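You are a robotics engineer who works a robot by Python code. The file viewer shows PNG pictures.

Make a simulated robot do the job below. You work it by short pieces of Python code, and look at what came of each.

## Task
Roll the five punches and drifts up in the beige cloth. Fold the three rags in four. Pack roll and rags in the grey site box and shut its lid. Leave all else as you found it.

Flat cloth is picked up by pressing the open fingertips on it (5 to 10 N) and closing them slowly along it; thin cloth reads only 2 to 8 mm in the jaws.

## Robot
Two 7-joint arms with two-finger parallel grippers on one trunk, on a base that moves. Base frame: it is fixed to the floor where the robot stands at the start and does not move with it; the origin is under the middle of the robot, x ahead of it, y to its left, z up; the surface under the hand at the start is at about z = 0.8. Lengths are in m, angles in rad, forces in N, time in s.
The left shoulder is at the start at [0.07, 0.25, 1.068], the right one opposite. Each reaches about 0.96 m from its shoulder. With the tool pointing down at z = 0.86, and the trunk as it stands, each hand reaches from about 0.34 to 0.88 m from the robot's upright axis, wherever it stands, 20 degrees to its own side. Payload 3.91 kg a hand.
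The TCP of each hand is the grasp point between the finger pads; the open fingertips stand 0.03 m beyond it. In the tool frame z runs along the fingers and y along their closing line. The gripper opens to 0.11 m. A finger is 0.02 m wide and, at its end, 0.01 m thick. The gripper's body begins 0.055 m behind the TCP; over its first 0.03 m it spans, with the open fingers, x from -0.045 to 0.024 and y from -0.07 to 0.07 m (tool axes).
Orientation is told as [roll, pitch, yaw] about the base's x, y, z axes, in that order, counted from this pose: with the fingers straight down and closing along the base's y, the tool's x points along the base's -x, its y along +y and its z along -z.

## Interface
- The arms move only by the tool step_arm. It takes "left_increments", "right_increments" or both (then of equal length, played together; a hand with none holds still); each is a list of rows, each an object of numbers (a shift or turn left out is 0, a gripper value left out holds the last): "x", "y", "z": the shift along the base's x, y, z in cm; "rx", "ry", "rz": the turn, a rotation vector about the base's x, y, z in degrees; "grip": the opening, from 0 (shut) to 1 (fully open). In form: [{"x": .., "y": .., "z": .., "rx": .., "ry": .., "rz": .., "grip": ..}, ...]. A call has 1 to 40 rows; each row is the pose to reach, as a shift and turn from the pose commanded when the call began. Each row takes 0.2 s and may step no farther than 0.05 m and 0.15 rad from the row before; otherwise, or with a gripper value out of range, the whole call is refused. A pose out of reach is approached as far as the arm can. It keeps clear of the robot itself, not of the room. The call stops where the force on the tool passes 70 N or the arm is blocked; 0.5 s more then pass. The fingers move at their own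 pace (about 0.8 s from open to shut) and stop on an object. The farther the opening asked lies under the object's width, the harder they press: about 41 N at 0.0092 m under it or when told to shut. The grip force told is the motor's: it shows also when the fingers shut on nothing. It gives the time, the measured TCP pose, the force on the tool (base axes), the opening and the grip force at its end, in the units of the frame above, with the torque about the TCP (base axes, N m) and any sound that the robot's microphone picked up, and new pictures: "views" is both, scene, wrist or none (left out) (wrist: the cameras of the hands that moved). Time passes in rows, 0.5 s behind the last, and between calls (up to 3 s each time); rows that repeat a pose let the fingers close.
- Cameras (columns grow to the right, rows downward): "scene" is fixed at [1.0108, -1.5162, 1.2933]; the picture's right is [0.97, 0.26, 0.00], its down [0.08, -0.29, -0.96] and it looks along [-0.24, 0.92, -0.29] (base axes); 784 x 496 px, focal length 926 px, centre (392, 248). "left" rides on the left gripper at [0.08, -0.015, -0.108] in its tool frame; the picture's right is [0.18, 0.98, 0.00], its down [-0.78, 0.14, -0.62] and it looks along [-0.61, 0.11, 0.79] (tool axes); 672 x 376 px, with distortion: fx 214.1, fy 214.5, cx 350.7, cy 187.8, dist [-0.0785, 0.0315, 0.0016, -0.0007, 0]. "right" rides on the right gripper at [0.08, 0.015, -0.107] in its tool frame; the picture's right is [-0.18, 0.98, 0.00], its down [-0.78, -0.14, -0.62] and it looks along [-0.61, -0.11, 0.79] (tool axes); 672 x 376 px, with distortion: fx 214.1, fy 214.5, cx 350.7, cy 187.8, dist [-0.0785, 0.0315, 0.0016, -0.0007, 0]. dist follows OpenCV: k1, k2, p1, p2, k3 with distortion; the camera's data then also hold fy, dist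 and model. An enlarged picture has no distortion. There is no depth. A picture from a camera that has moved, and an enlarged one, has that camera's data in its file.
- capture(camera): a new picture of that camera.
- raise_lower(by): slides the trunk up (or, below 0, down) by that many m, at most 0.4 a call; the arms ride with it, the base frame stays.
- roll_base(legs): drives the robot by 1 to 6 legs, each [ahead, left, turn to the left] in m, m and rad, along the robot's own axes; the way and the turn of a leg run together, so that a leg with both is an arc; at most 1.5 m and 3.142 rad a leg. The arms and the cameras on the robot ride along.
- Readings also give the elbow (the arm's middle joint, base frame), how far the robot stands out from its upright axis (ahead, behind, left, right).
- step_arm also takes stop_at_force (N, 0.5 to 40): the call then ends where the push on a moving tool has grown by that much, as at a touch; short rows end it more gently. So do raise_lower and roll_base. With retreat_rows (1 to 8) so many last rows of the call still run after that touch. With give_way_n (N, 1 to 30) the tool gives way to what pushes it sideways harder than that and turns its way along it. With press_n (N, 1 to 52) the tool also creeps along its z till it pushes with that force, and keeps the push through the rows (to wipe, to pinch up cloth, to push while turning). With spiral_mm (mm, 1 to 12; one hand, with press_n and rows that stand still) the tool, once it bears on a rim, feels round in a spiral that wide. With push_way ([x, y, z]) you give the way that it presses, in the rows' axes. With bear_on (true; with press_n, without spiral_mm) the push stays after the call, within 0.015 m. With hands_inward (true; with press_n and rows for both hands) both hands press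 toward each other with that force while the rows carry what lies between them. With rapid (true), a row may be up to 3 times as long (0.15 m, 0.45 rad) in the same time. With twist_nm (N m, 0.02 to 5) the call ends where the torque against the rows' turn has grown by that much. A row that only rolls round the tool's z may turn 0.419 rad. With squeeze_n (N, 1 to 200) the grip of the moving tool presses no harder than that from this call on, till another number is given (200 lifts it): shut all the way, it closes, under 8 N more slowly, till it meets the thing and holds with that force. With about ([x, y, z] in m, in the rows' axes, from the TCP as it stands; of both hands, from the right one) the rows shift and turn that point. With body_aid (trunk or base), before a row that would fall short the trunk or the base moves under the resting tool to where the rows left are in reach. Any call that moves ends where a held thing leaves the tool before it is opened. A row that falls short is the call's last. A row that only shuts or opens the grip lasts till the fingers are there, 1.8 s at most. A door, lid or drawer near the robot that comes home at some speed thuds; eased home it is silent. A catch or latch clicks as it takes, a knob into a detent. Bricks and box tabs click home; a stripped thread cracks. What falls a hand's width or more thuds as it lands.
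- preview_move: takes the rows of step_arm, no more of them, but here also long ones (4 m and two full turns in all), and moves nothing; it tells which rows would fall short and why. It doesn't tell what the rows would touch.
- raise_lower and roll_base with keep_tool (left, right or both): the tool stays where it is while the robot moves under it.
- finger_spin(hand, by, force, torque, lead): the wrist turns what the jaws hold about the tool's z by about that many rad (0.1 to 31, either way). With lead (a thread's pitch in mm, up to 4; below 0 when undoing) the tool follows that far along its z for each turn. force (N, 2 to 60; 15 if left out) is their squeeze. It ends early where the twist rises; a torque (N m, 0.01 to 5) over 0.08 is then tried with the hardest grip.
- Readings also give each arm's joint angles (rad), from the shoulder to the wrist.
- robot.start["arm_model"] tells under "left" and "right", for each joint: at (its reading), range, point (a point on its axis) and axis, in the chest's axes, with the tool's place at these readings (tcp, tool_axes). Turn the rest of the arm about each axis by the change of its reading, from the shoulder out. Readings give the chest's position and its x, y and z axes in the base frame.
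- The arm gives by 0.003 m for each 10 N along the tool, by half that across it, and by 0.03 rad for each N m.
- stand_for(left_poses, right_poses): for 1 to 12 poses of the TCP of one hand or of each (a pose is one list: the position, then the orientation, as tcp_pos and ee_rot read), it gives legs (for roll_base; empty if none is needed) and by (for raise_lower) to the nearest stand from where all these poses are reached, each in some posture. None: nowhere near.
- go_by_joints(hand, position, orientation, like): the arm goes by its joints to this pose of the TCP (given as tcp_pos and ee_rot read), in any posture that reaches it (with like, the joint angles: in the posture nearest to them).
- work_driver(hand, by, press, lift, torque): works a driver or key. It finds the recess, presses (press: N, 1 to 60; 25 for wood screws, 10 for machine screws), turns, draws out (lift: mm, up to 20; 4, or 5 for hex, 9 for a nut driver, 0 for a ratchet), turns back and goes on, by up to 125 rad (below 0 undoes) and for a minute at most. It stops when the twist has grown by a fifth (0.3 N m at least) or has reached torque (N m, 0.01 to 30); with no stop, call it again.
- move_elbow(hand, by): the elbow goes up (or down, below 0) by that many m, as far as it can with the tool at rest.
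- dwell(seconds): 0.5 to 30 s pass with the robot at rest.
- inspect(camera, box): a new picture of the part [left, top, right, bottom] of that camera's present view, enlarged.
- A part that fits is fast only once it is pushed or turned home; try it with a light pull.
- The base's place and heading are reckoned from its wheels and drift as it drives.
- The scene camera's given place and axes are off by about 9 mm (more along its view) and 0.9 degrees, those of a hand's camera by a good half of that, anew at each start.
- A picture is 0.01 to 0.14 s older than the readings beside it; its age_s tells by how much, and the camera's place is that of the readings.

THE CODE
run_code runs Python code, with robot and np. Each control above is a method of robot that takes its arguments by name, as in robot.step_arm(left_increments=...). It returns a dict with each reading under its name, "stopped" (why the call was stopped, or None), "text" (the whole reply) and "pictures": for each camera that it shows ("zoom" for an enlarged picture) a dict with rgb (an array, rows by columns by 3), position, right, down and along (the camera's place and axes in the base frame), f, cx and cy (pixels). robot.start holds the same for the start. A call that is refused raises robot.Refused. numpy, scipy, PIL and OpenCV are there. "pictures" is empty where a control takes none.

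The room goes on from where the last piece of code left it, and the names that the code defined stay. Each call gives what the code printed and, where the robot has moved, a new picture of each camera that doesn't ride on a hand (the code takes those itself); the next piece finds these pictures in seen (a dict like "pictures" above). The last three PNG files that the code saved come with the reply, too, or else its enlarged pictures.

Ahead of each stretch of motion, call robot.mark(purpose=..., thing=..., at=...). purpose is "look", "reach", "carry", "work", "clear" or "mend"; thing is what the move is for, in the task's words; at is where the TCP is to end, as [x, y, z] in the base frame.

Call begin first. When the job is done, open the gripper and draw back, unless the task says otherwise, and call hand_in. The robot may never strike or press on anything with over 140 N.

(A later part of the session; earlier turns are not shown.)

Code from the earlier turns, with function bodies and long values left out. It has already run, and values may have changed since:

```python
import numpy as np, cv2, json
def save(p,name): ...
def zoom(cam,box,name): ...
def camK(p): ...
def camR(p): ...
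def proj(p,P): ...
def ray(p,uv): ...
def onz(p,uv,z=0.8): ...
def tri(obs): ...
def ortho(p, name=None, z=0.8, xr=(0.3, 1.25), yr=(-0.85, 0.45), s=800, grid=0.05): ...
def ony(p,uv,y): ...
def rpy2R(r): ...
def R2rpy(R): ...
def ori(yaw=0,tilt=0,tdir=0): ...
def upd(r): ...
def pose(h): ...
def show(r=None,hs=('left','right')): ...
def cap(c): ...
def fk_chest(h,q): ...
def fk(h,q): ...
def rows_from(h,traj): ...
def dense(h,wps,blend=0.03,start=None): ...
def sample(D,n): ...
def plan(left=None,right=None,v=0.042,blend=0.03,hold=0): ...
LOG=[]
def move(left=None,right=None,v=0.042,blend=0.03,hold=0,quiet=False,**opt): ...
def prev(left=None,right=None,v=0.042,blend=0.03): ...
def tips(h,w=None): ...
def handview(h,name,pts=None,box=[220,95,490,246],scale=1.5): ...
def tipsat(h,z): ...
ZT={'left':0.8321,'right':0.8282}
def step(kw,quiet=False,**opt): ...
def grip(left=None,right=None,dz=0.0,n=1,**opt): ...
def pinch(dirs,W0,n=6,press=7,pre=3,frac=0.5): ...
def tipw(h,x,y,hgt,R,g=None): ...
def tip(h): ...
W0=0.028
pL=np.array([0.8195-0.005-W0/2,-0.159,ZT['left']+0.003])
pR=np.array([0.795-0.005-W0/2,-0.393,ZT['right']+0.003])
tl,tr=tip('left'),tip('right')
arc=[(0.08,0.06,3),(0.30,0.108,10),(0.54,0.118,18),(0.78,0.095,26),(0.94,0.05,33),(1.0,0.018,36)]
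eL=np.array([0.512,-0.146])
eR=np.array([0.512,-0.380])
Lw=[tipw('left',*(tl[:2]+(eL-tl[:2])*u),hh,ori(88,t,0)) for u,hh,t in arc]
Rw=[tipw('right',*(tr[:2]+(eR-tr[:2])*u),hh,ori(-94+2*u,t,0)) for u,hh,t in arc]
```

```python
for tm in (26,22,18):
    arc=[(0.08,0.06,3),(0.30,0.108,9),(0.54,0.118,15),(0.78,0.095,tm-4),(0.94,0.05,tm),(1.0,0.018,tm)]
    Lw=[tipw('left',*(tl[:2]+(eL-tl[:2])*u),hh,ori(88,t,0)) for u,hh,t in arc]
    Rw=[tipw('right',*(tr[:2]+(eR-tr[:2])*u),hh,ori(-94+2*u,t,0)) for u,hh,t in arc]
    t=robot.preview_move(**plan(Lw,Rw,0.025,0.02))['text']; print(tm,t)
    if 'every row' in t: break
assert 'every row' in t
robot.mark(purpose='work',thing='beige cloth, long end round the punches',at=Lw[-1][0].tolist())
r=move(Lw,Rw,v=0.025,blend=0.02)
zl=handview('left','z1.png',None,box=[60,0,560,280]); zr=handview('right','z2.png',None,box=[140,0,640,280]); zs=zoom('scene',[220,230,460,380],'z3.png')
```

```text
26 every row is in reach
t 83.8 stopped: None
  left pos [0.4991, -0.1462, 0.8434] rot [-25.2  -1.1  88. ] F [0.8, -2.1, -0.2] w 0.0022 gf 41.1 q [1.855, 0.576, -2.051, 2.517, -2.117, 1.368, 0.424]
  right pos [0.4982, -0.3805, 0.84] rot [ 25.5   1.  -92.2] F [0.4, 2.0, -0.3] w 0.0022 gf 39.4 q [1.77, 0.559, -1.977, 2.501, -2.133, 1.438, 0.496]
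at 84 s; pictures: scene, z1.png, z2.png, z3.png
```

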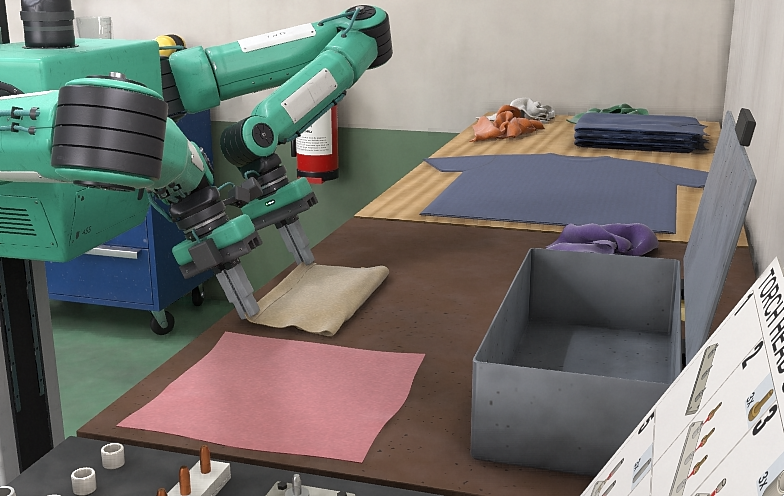

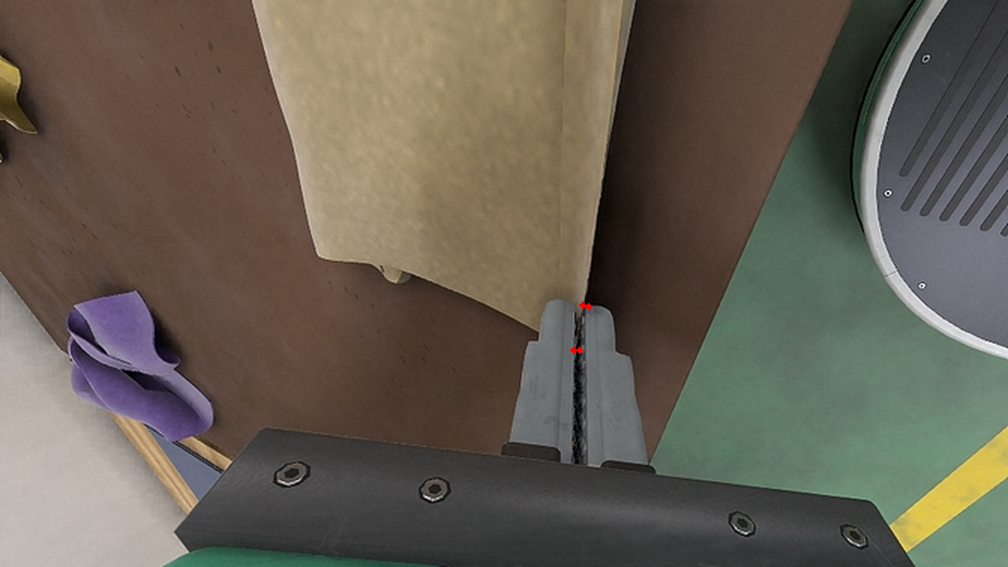

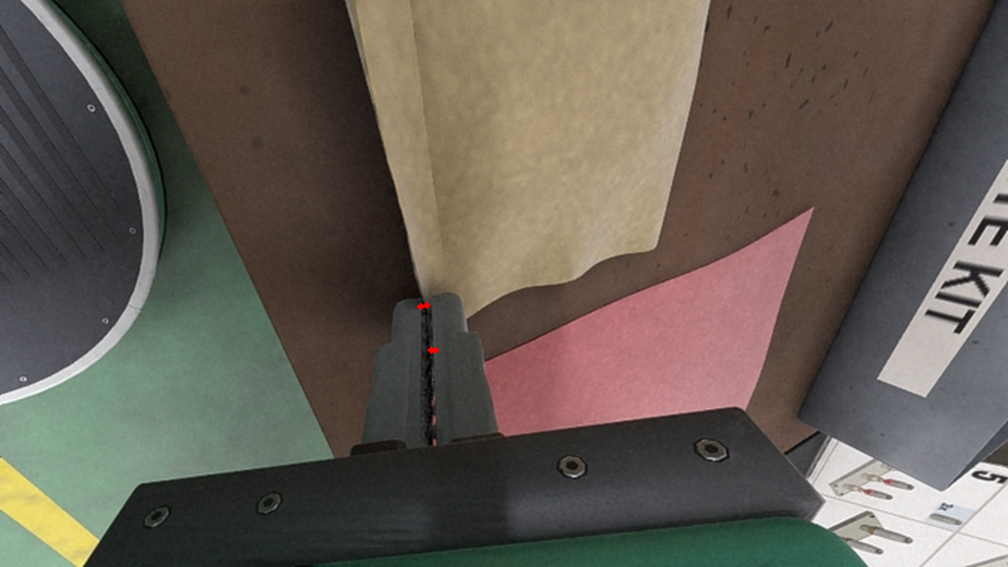

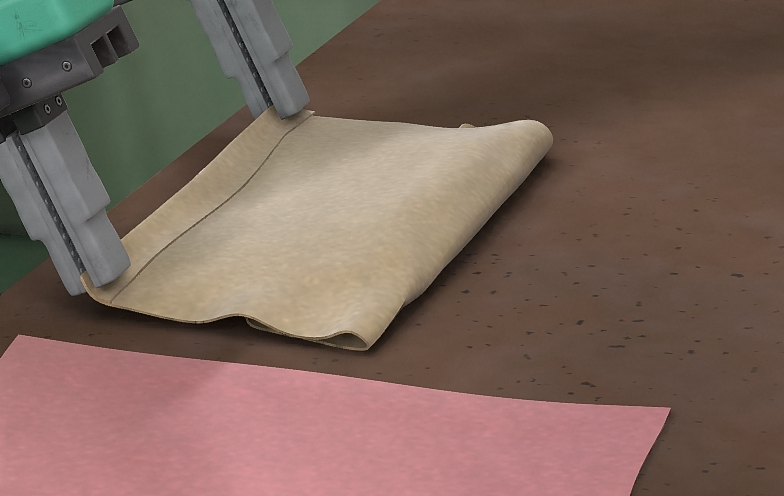

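```python
tl,tr=tip('left'),tip('right')
r=move([tipw('left',tl[0]+0.003,tl[1]-0.002,0.010,ori(88,22,0))],[tipw('right',tr[0]+0.003,tr[1]+0.002,0.010,ori(-92,22,0))],v=0.012)
robot.mark(purpose='clear',thing='beige cloth, long end',at=[0.50,-0.15,0.88])
tl,tr=tip('left'),tip('right')
r=move([tipw('left',tl[0]-0.004,tl[1],0.014,ori(88,15,0),0.024),tipw('left',tl[0]-0.022,tl[1],0.014,ori(88,8,0),0.024)],[tipw('right',tr[0]-0.004,tr[1],0.014,ori(-92,15,0),0.024),tipw('right',tr[0]-0.022,tr[1],0.014,ori(-92,8,0),0.024)],v=0.012,blend=0.005)
robot.mark(purpose='reach',thing='the roll',at=[0.61,-0.25,0.835])
r=move([tipw('left',tl[0]-0.015,tl[1],0.06,ori(88,0,0),0.024),tipw('left',0.61,-0.245,0.075,ori(87),0.095)],[tipw('right',tr[0]-0.015,tr[1]-0.01,0.06,ori(-92,0,0),0.024),tipw('right',0.56,-0.60,0.14,ori(-80),0.024)])
zl=handview('left','z1.png',None,box=[120,0,580,258]); zs=zoom('scene',[220,230,460,380],'z3.png')
```

```text
t 85.1 stopped: None
  left pos [0.5027, -0.1468, 0.8403] rot [-22.3  -0.7  88.4] F [0.4, -0.3, -0.2] w 0.0022 gf 40.9 q [1.852, 0.59, -2.042, 2.485, -2.059, 1.335, 0.379]
  right pos [0.5033, -0.379, 0.8363] rot [ 22.1   0.5 -91.9] F [-0.1, 0.5, -0.2] w 0.0022 gf 39.7 q [1.768, 0.569, -1.967, 2.463, -2.065, 1.4, 0.431]
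t 87.4 stopped: None
  left pos [0.4879, -0.1473, 0.8463] rot [-8.   0.  87.7] F [0.1, 0.2, -0.1] w 0.0242 gf 0.2 q [1.876, 0.628, -1.993, 2.417, -1.733, 1.251, 0.178]
  right pos [0.4885, -0.3797, 0.8414] rot [  8.    0.2 -91.6] F [0.2, -0.1, -0.6] w 0.0242 gf 0.1 q [1.784, 0.607, -1.911, 2.395, -1.754, 1.326, 0.257]
t 90.4 stopped: None
  left pos [0.6102, -0.2447, 0.9069] rot [-0.1 -0.2 87. ] F [0.1, 0.1, 0.2] w 0.0955 gf 0.2 q [1.885, 0.38, -1.848, 1.88, -1.339, 1.34, -0.19]
  right pos [0.5607, -0.5994, 0.9677] rot [ -0.1   0.2 -80.3] F [0.3, 0.2, -0.5] w 0.0242 gf 0.1 q [2.0, 1.199, -1.794, 2.15, -1.344, 1.634, -0.801]
at 90 s; pictures: scene, z1.png, z3.png
```

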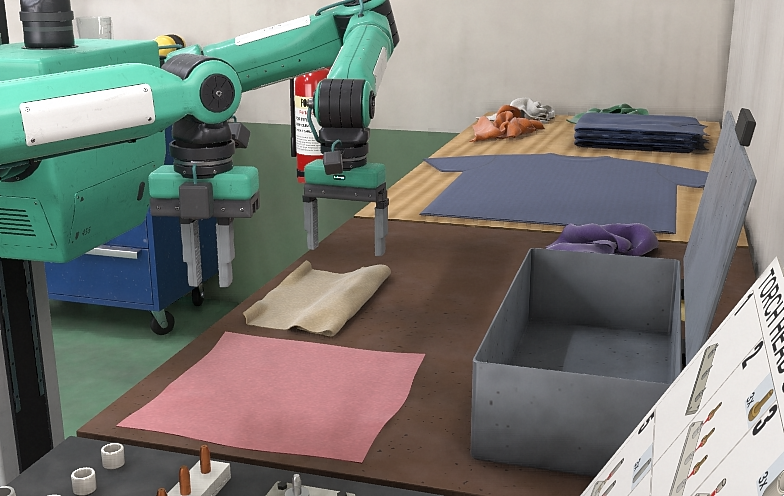

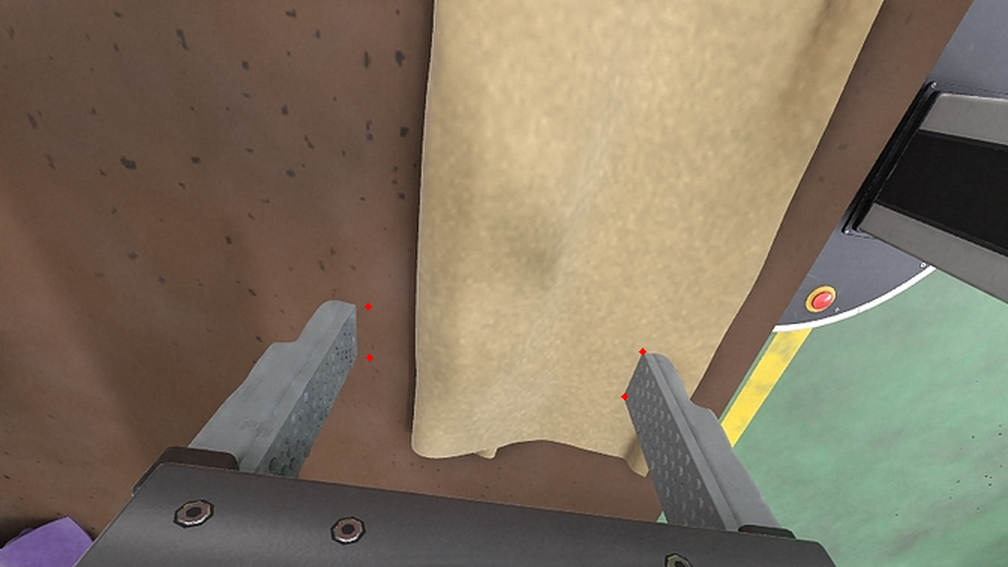

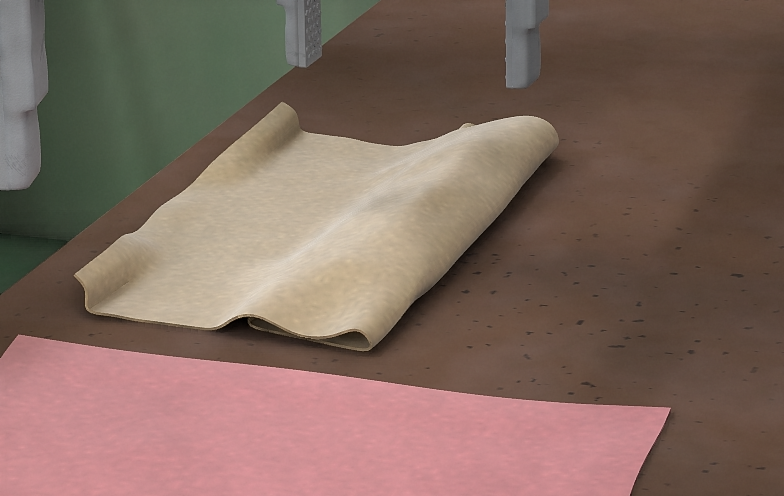

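```python
zw=robot.inspect(camera='left',box=[60,0,640,324])['pictures']['zoom']
ortho(zw,'oL.png',z=0.812,xr=(0.42,0.75),yr=(-0.42,-0.05),s=2200,grid=0.02);
```

```text
at 90 s; pictures: oL.png
```

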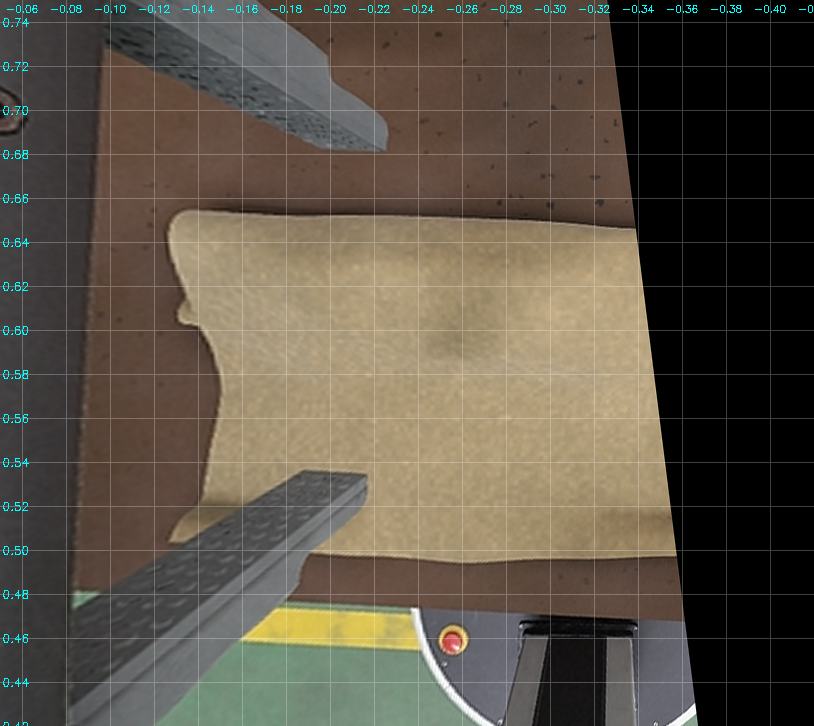

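```python
r=move(left=[tipw('left',0.613,-0.249,0.004,ori(88),0.095)],v=0.03)
robot.mark(purpose='work',thing='the roll',at=[0.613,-0.249,0.836])
rows=[dict(grip=w/0.11) for w in (0.085,0.075,0.066,0.058,0.05,0.042,0.034,0.026,0.018,0.018)]
r=step({'left_increments':rows},squeeze_n=25)
zl=handview('left','z1.png',None,box=[120,0,580,258]); zs=zoom('scene',[220,230,460,380],'z3.png')
```

```text
t 91.6 stopped: None
  left pos [0.6123, -0.2492, 0.836] rot [ 0.   0.1 88.1] F [0.1, 0.0, 0.2] w 0.0955 gf 0.0 q [1.778, 0.353, -1.915, 1.864, -1.459, 1.255, -0.141]
t 99.5 stopped: stopped in row 6 (left hand): the held thing left the tool; the commanded pose is now the measured one
  left pos [0.6126, -0.2493, 0.8356] rot [-0.1 -0.1 88.2] F [1.0, 0.2, 0.4] w 0.0415 gf 2.3 q [1.784, 0.349, -1.925, 1.864, -1.459, 1.248, -0.138]
at 99 s; pictures: scene, z1.png, z3.png
```

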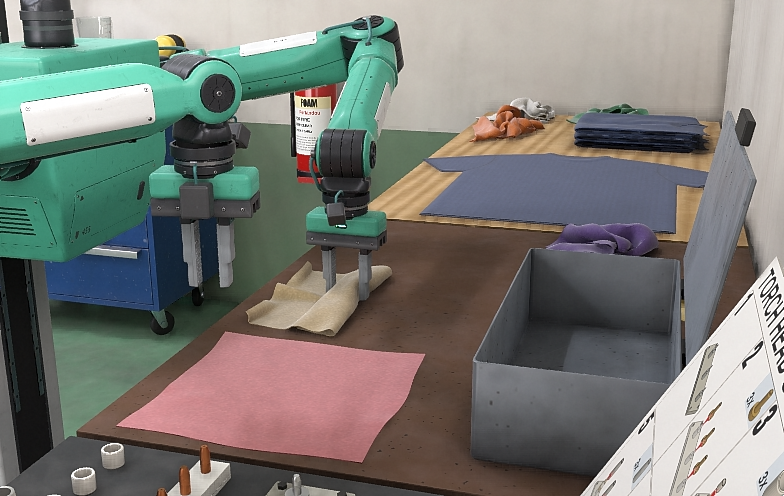

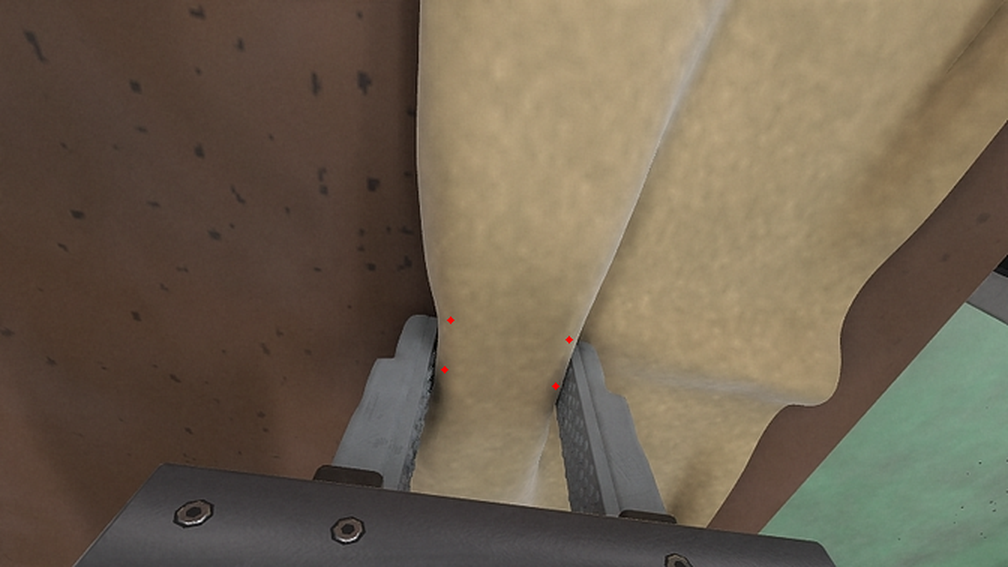

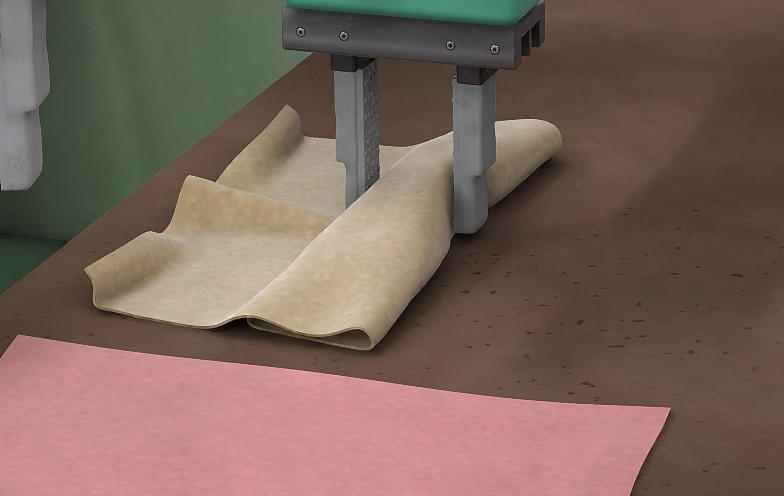

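```python
r=step({'left_increments':[dict(grip=0.016/0.11)]*3},squeeze_n=25)
zl=handview('left','z1.png',None,box=[120,0,580,258]); zs=zoom('scene',[220,230,460,380],'z3.png')
```

```text
t 100.4 stopped: None
  left pos [0.6125, -0.2492, 0.836] rot [-0.1 -0.2 88.2] F [-0.9, 0.2, 2.1] w 0.0372 gf 22.1 q [1.784, 0.349, -1.923, 1.862, -1.457, 1.25, -0.14]
at 100 s; pictures: scene, z1.png, z3.png
```

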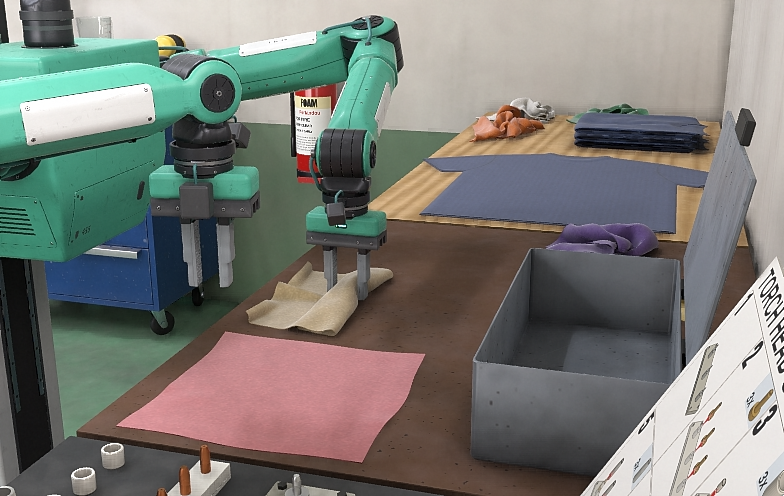

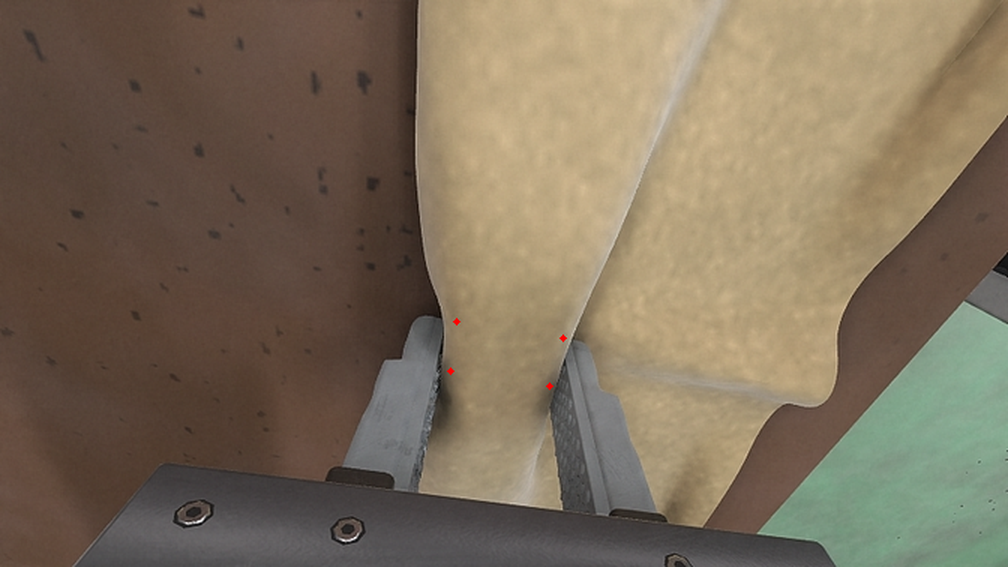

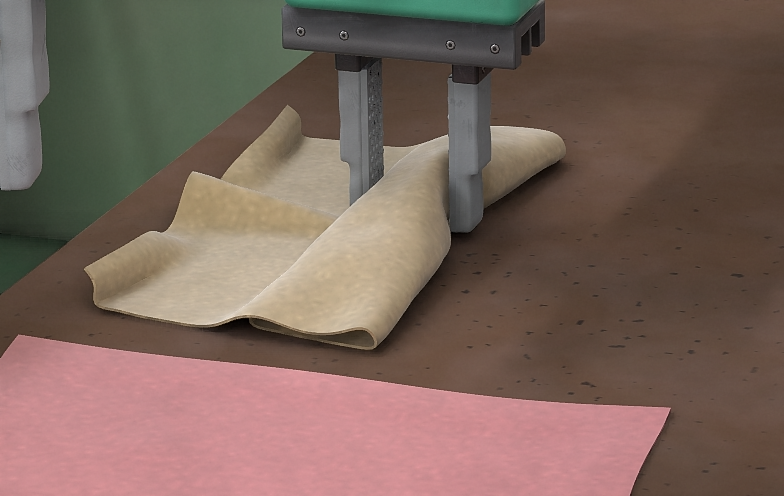

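```python
robot.mark(purpose='carry',thing='the roll',at=[0.64,0.045,0.95])
r=move(left=[tipw('left',0.613,-0.249,0.04,ori(88))],v=0.015)
if r['stopped'] is None and r['left_force'][2]<-3.5:
    r=move(left=[tipw('left',0.62,-0.22,0.10,ori(88)),tipw('left',0.65,0.05,0.105,ori(88))],v=0.03)
zl=handview('left','z1.png',None,box=[120,0,580,258]); zs=zoom('scene',[280,130,520,280],'z3.png')
```

```text
t 101.6 stopped: None
  left pos [0.6129, -0.2488, 0.8724] rot [-0.1  0.3 88.1] F [0.2, 0.2, -5.1] w 0.0369 gf 21.3 q [1.829, 0.367, -1.878, 1.871, -1.403, 1.295, -0.155]
t 102.9 stopped: stopped in row 4 (left hand): the held thing left the tool; the commanded pose is now the measured one
  left pos [0.6209, -0.21, 0.9265] rot [-0.1  0.  87.6] F [0.3, 0.2, 0.1] w 0.017 gf 0.1 q [1.909, 0.466, -1.84, 1.892, -1.321, 1.372, -0.25]
at 103 s; pictures: scene, z1.png, z3.png
```

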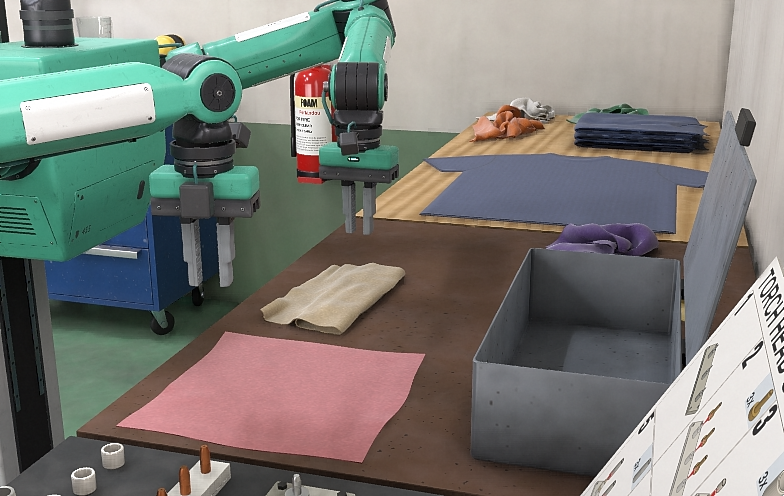

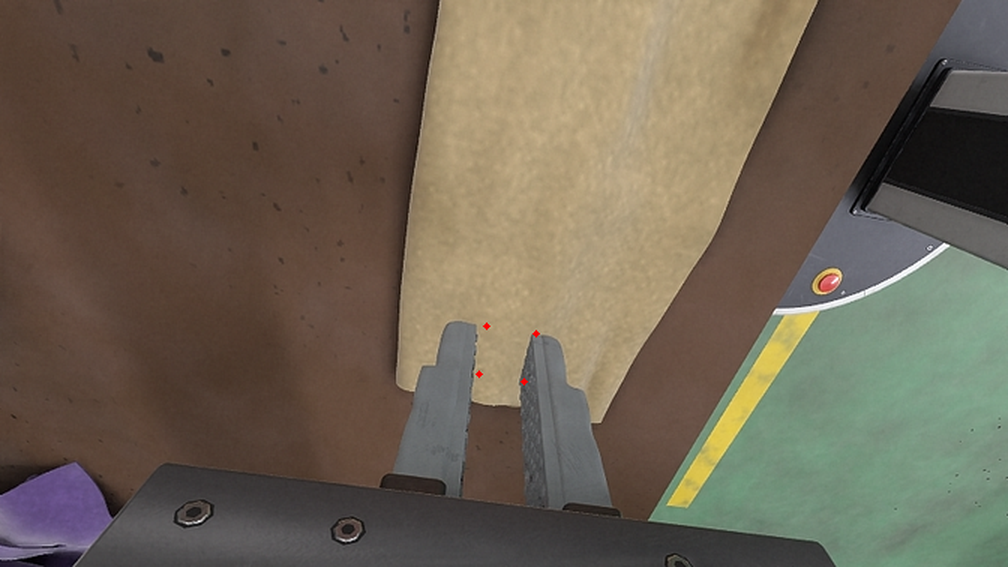

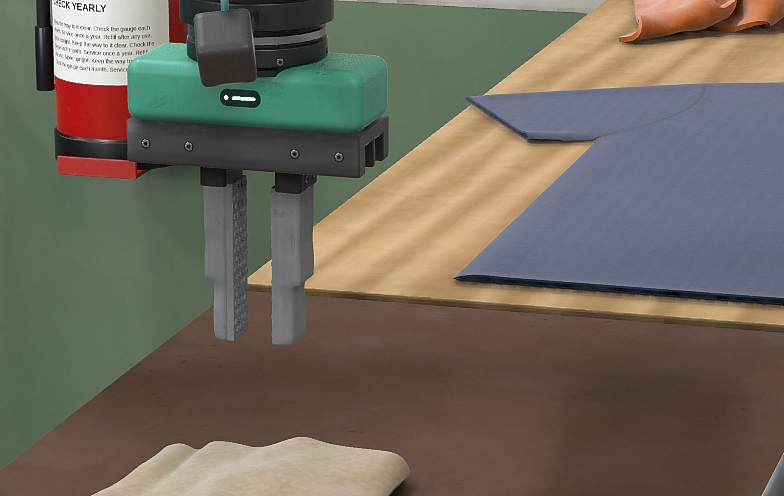

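```python
print(LOG[-1])
zw=robot.inspect(camera='left',box=[60,0,640,324])['pictures']['zoom']
ortho(zw,'oL.png',z=0.812,xr=(0.44,0.77),yr=(-0.42,-0.05),s=2200,grid=0.02);
zs=zoom('scene',[245,245,425,355],'z3.png')
Rc=cap('right'); save(Rc,'r.png')
```

```text
t: 102.9
left_tcp_pos: [0.6209, -0.21, 0.9265]
left_ee_rot: [-0.002, 0.0, 1.529]
left_force: [0.3, 0.2, 0.1]
left_moment: [-0.02, 0.02, 0.0]
left_grip_width: 0.017
left_gripper_force: 0.1
left_joint angles: [1.909, 0.466, -1.84, 1.892, -1.321, 1.372, -0.25]
left_elbow: [0.5221, 0.1429, 1.1859]
right_tcp_pos: [0.5608, -0.5995, 0.9676]
right_ee_rot: [-0.002, 0.004, -1.402]
right_force: [0.0, 0.0, -0.5]
right_moment: [-0.01, 0.01, 0.01]
right_grip_width: 0.0242
right_gripper_force: 0.0
right_joint angles: [1.997, 1.201, -1.796, 2.152, -1.349, 1.63, -0.801]
right_elbow: [0.324, -0.8852, 1.133]
left joints allow a turn about the tool's z of: [2.793, -3.665]
trunk travel left (down, up): [-0.504, 0.436]
robot x, y, heading: [0.1052, -0.2731, -0.001]
stands out: [0.57, 0.29, 0.48, 0.69]
chest position: [0.1082, -0.2701, 1.0693]
chest axes: [[1.0, -0.0022, -0.0035], [0.0022, 1.0, 0.0011], [0.0035, -0.0011, 1.0]]
stopped in row 4 (left hand): the held thing left the tool; the commanded pose is now the measured one
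at 103 s; pictures: oL.png, z3.png, r.png
```

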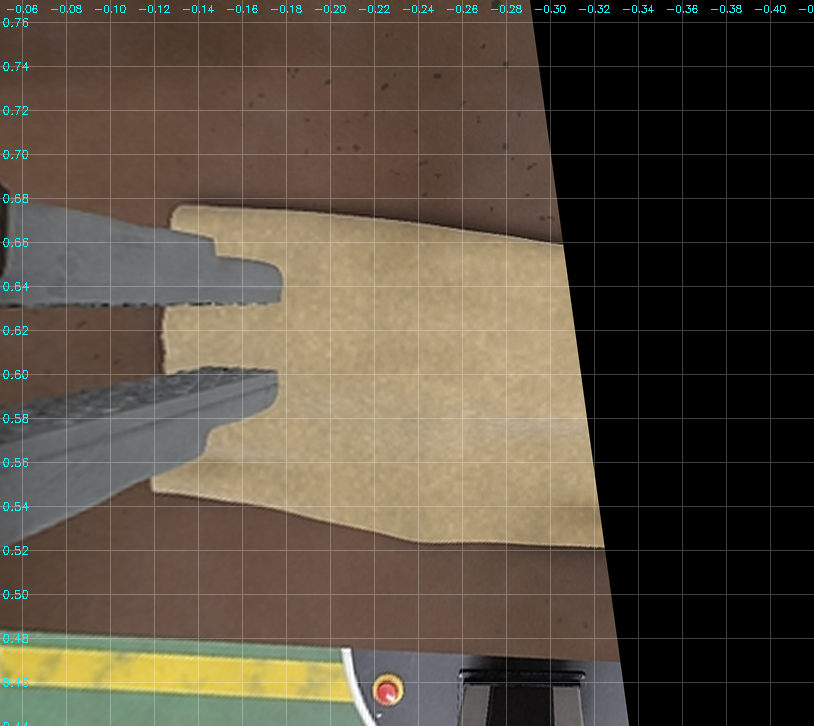

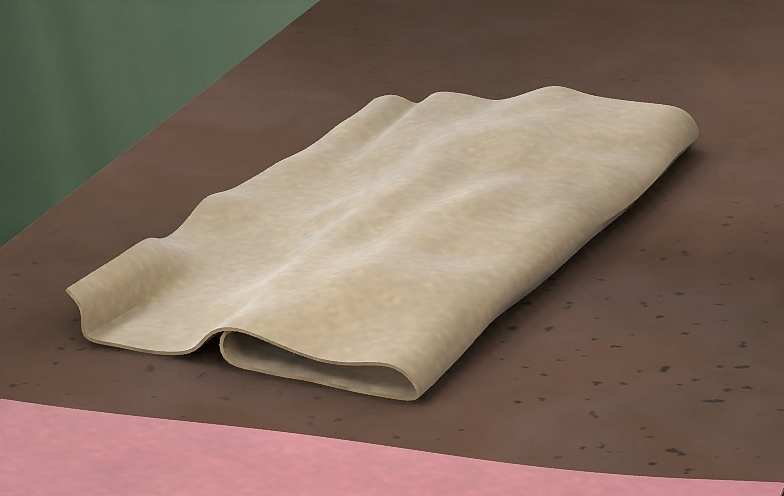

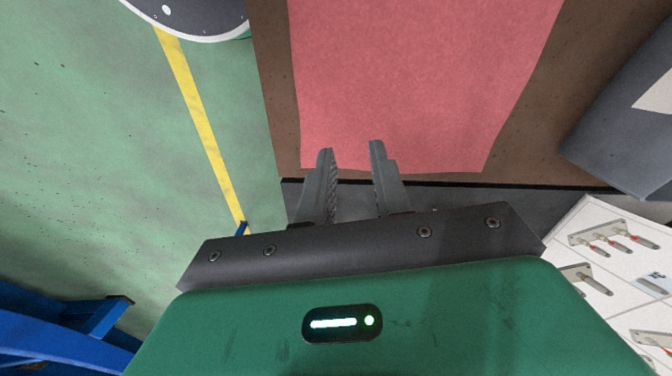

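```python
robot.mark(purpose='mend',thing='the roll',at=[0.584,-0.243,0.836])
r=move(left=[tipw('left',0.621,-0.243,0.05,ori(86),0.11),tipw('left',0.621,-0.243,0.004,ori(86),0.11)],v=0.025,blend=0.01,squeeze_n=200)
Wt=0.045; n=11; rows=[]
for k in range(1,n+2):
    w=0.11-(0.11-Wt)*min(k,n)/n; s=-0.038*max(k-1,0)/n
    rows.append(dict(x=s*100,y=-s*100*0.07,grip=w/0.11))
r=step({'left_increments':rows})
zl=handview('left','z1.png',None,box=[120,0,580,258]); zs=zoom('scene',[245,245,425,355],'z3.png')
```

```text
t 104.4 stopped: None
  left pos [0.6207, -0.2434, 0.8363] rot [ 0.2 -0.2 86.3] F [0.1, 0.3, 0.1] w 0.11 gf 0.1 q [1.766, 0.363, -1.908, 1.845, -1.463, 1.269, -0.201]
t 107.3 stopped: None
  left pos [0.5835, -0.2405, 0.8362] rot [-0.1  0.2 85.9] F [1.8, 0.0, 0.1] w 0.0453 gf 0.6 q [1.78, 0.384, -1.916, 1.962, -1.492, 1.248, -0.108]
at 107 s; pictures: scene, z1.png, z3.png
```

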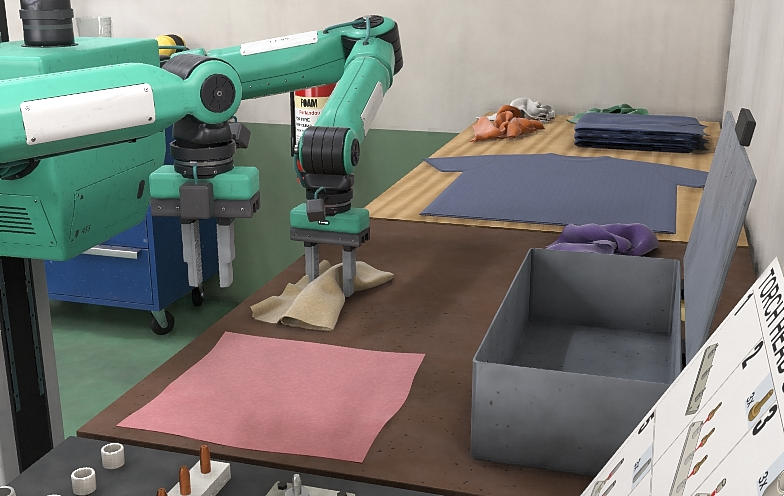

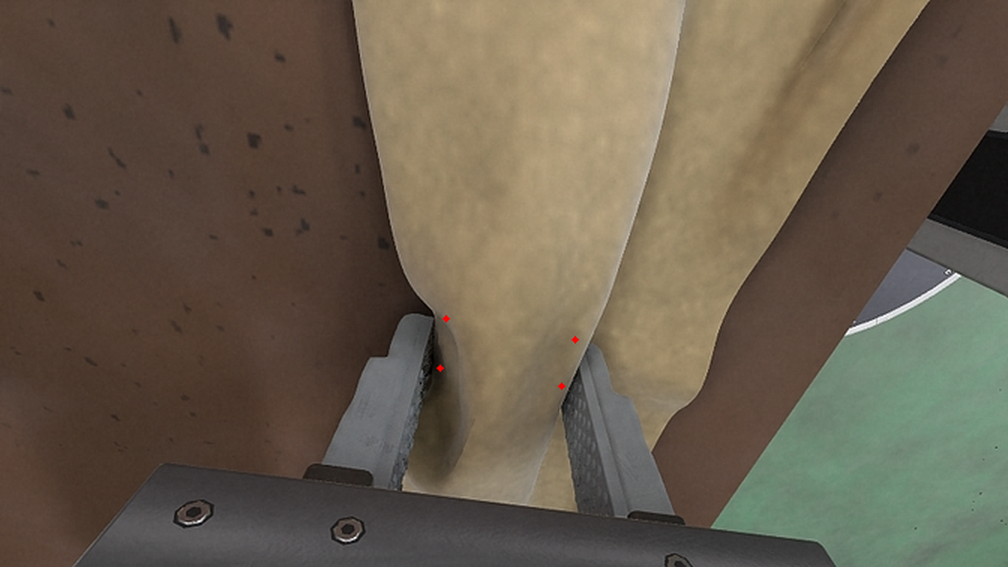

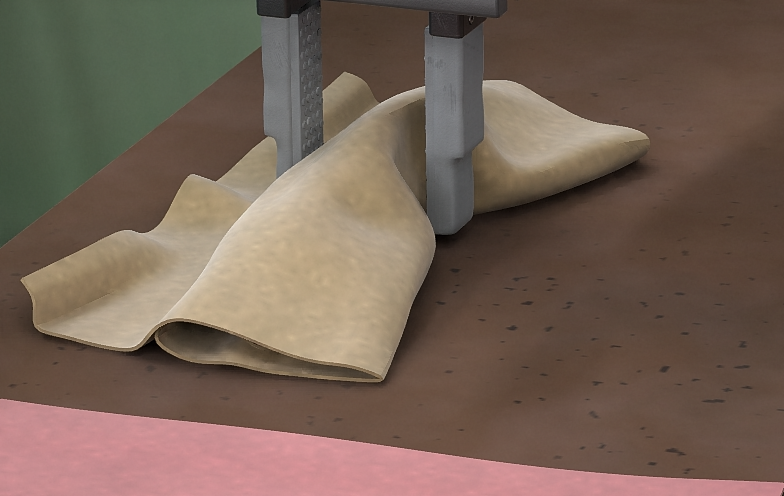

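```python
r=grip(left=0.058,n=1)
tl=tip('left')
Lw=[tipw('left',tl[0],tl[1],0.065,ori(86),0.058),tipw('left',0.53,-0.15,0.075,ori(86),0.04),tipw('left',0.525,-0.135,0.05,ori(86),0.04)]
Rw=[tipw('right',0.555,-0.585,0.135,ori(-82),0.04),tipw('right',0.53,-0.42,0.085,ori(-92),0.04),tipw('right',0.515,-0.372,0.05,ori(-94),0.04)]
prev(Lw,Rw)
robot.mark(purpose='mend',thing='beige cloth, loose end',at=[0.52,-0.135,0.84])
r=move(Lw,Rw,blend=0.02)
zl=handview('left','z1.png',tipsat('left',0.802),box=[120,0,580,258]); zr=handview('right','z2.png',tipsat('right',0.80),box=[120,0,580,258]); zs=zoom('scene',[225,235,425,360],'z3.png')
```

```text
t 107.9 stopped: None
  left pos [0.5831, -0.2406, 0.8365] rot [ 0.   0.2 85.9] F [0.2, 0.3, 0.1] w 0.0583 gf 0.1 q [1.78, 0.384, -1.916, 1.962, -1.491, 1.248, -0.108]
every row is in reach
t 110.7 stopped: None
  left pos [0.5251, -0.1346, 0.8822] rot [ 0.1 -0.3 85.9] F [0.2, 0.3, 0.0] w 0.0403 gf 0.0 q [1.899, 0.691, -1.913, 2.26, -1.457, 1.319, -0.129]
  right pos [0.5155, -0.3719, 0.8791] rot [  0.   -0.1 -94. ] F [-0.2, 0.3, -0.3] w 0.04 gf 0.1 q [1.822, 0.613, -1.829, 2.253, -1.484, 1.358, 0.101]
at 111 s; pictures: scene, z1.png, z2.png, z3.png
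```

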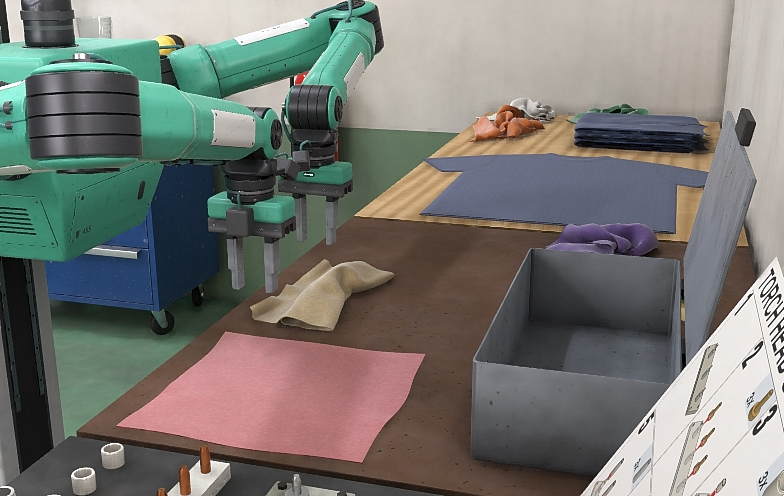

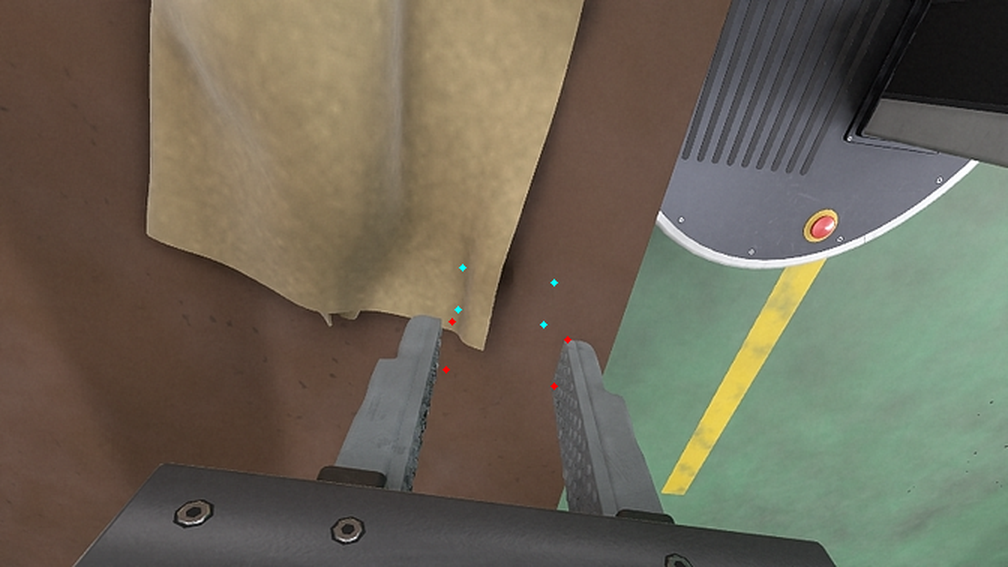

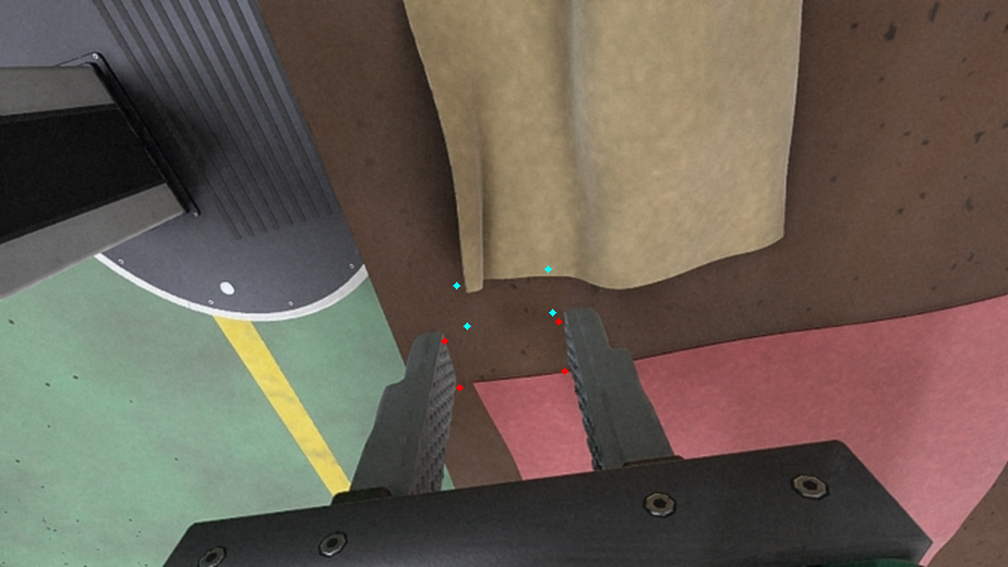

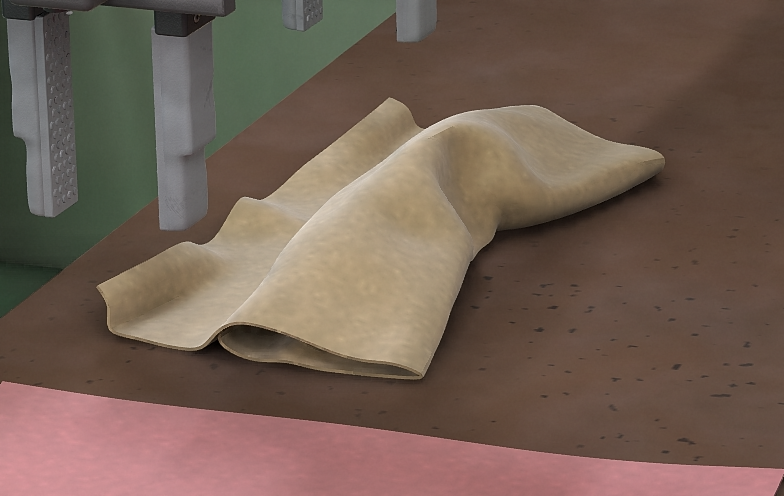

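```python
cL,e=tri([(zl,np.array((483,350))/1.5),(zs,(390,98))]); print(cL,e)
cR,e=tri([(zr,np.array((467,292))/1.5),(zs,(97,287))]); print(cR,e)
for z in (0.815,0.82): print(onz(zl,np.array([(483,350),(497,280),(147,233)])/1.5,z),onz(zr,np.array([(467,292),(459,230),(783,237)])/1.5,z))
print(tri([(zl,np.array((147,233))/1.5),(zs,(664,161))]),tri([(zr,np.array((783,237))/1.5),(zs,(423,377))]))
```

```text
[ 0.5291 -0.1184  0.8197] [0.003970158841740972, 0.0039701588417411495]
[ 0.4985 -0.36    0.8171] [0.004709730369244882, 0.0047097303692450595]
[[ 0.5326 -0.1136  0.815 ]
 [ 0.5295 -0.1466  0.815 ]
 [ 0.663  -0.151   0.815 ]] [[ 0.5027 -0.3589  0.815 ]
 [ 0.507  -0.3351  0.815 ]
 [ 0.6241 -0.3676  0.815 ]]
[[ 0.5327 -0.1166  0.82  ]
 [ 0.5296 -0.1486  0.82  ]
 [ 0.6593 -0.1528  0.82  ]] [[ 0.5036 -0.357   0.82  ]
 [ 0.5078 -0.3338  0.82  ]
 [ 0.6215 -0.3654  0.82  ]]
(array([ 0.6581, -0.1537,  0.8158]), [0.0037991368418467597, 0.0037991368418467237]) (array([ 0.6272, -0.3739,  0.8028]), [0.0032225175431939454, 0.0032225175431938283])
at 111 s; pictures: none, as the robot has not moved
```

```python
RL=ori(83,8,-97); RR=ori(-97,8,83)
aL=np.array([0.532,-0.128]); aR=np.array([0.506,-0.349])
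Lw=[tipw('left',*aL,0.03,RL,0.026),tipw('left',*aL,0.005,RL,0.026)]; Rw=[tipw('right',*aR,0.03,RR,0.026),tipw('right',*aR,0.005,RR,0.026)]
r=move(Lw,Rw,v=0.02,blend=0.008)
r=grip(0,0,n=1)
u=np.array([np.cos(np.radians(-7)),np.sin(np.radians(-7))])
arc=[(0.0,0.07),(0.04,0.135),(0.095,0.16)]
Lw=[tipw('left',*(aL+u*d),hh,RL) for d,hh in arc]; Rw=[tipw('right',*(aR+u*d),hh,RR) for d,hh in arc]
if r['left_grip_width']>0.0003 or True:
    r=move(Lw,Rw,v=0.022,blend=0.02)
zs=zoom('scene',[225,150,465,345],'z3.png'); Lc=cap('left'); Rc=cap('right'); save(Lc,'l.png'); save(Rc,'r.png')
```

```text
t 112.3 stopped: None
  left pos [0.5324, -0.1238, 0.8364] rot [ 0.1  7.9 83.3] F [0.0, 0.5, 0.3] w 0.0264 gf 0.0 q [1.791, 0.792, -1.955, 2.251, -1.555, 1.166, -0.265]
  right pos [0.505, -0.3533, 0.8321] rot [ -0.1   7.9 -96.9] F [0.1, 0.2, -0.5] w 0.026 gf 0.1 q [1.714, 0.628, -1.873, 2.288, -1.656, 1.196, 0.206]
t 112.8 stopped: None
  left pos [0.5324, -0.1239, 0.8366] rot [ 0.2  7.9 83.3] F [0.1, 0.5, 0.2] w 0.0019 gf 41.0 q [1.791, 0.792, -1.953, 2.251, -1.553, 1.166, -0.265]
  right pos [0.5049, -0.3535, 0.8323] rot [ -0.2   7.9 -96.9] F [0.2, 0.2, -0.2] w 0.0019 gf 41.2 q [1.714, 0.628, -1.873, 2.288, -1.655, 1.196, 0.204]
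t 115.5 stopped: None
  left pos [0.6269, -0.1356, 0.9918] rot [-0.3  8.2 82.8] F [0.0, 0.3, -0.2] w 0.0019 gf 41.0 q [1.981, 0.71, -1.778, 1.93, -1.196, 1.398, -0.522]
  right pos [0.5993, -0.3652, 0.9884] rot [  0.2   8.2 -96.9] F [0.1, 0.2, -0.8] w 0.0019 gf 41.2 q [1.908, 0.653, -1.669, 2.005, -1.274, 1.415, -0.117]
at 116 s; pictures: scene, z3.png, l.png, r.png
```

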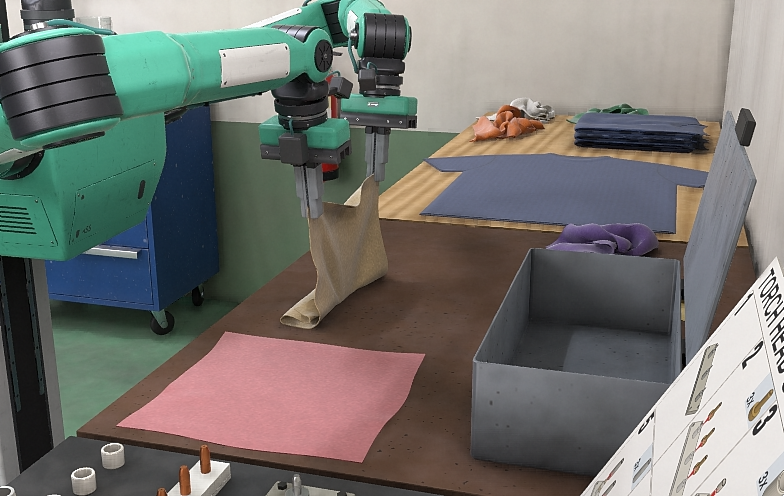

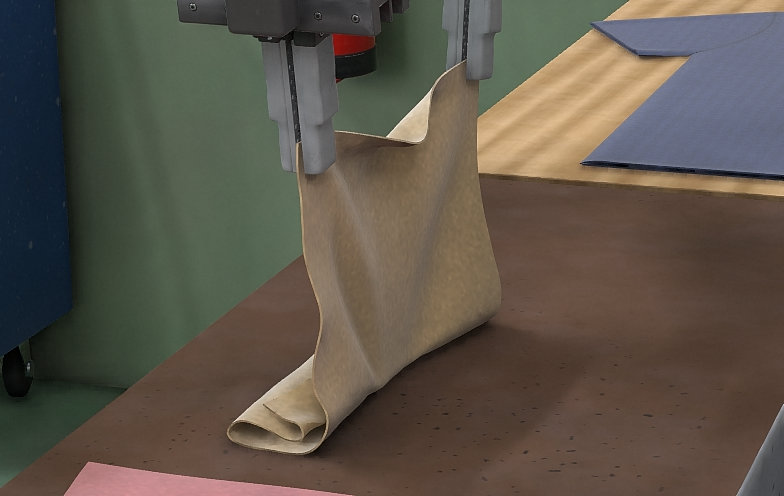

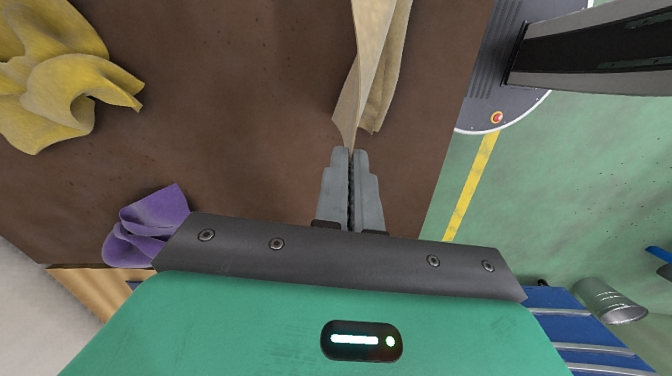

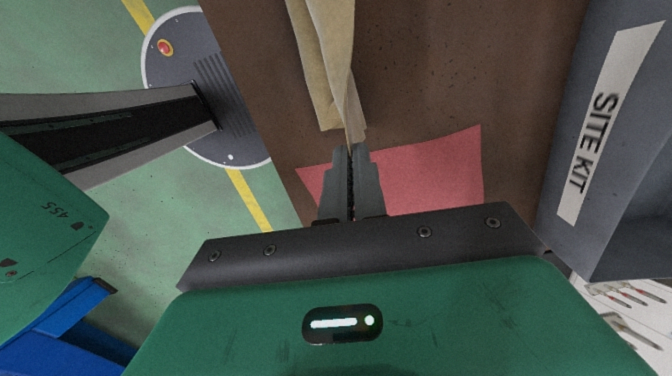

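```python
za=zoom('scene',[265,260,395,342],'z1.png'); zb=zoom('left',[270,0,470,150],'z2.png'); zc_=zoom('right',[230,0,430,150],'z3.png')
```

```text
at 116 s; pictures: z1.png, z2.png, z3.png
```

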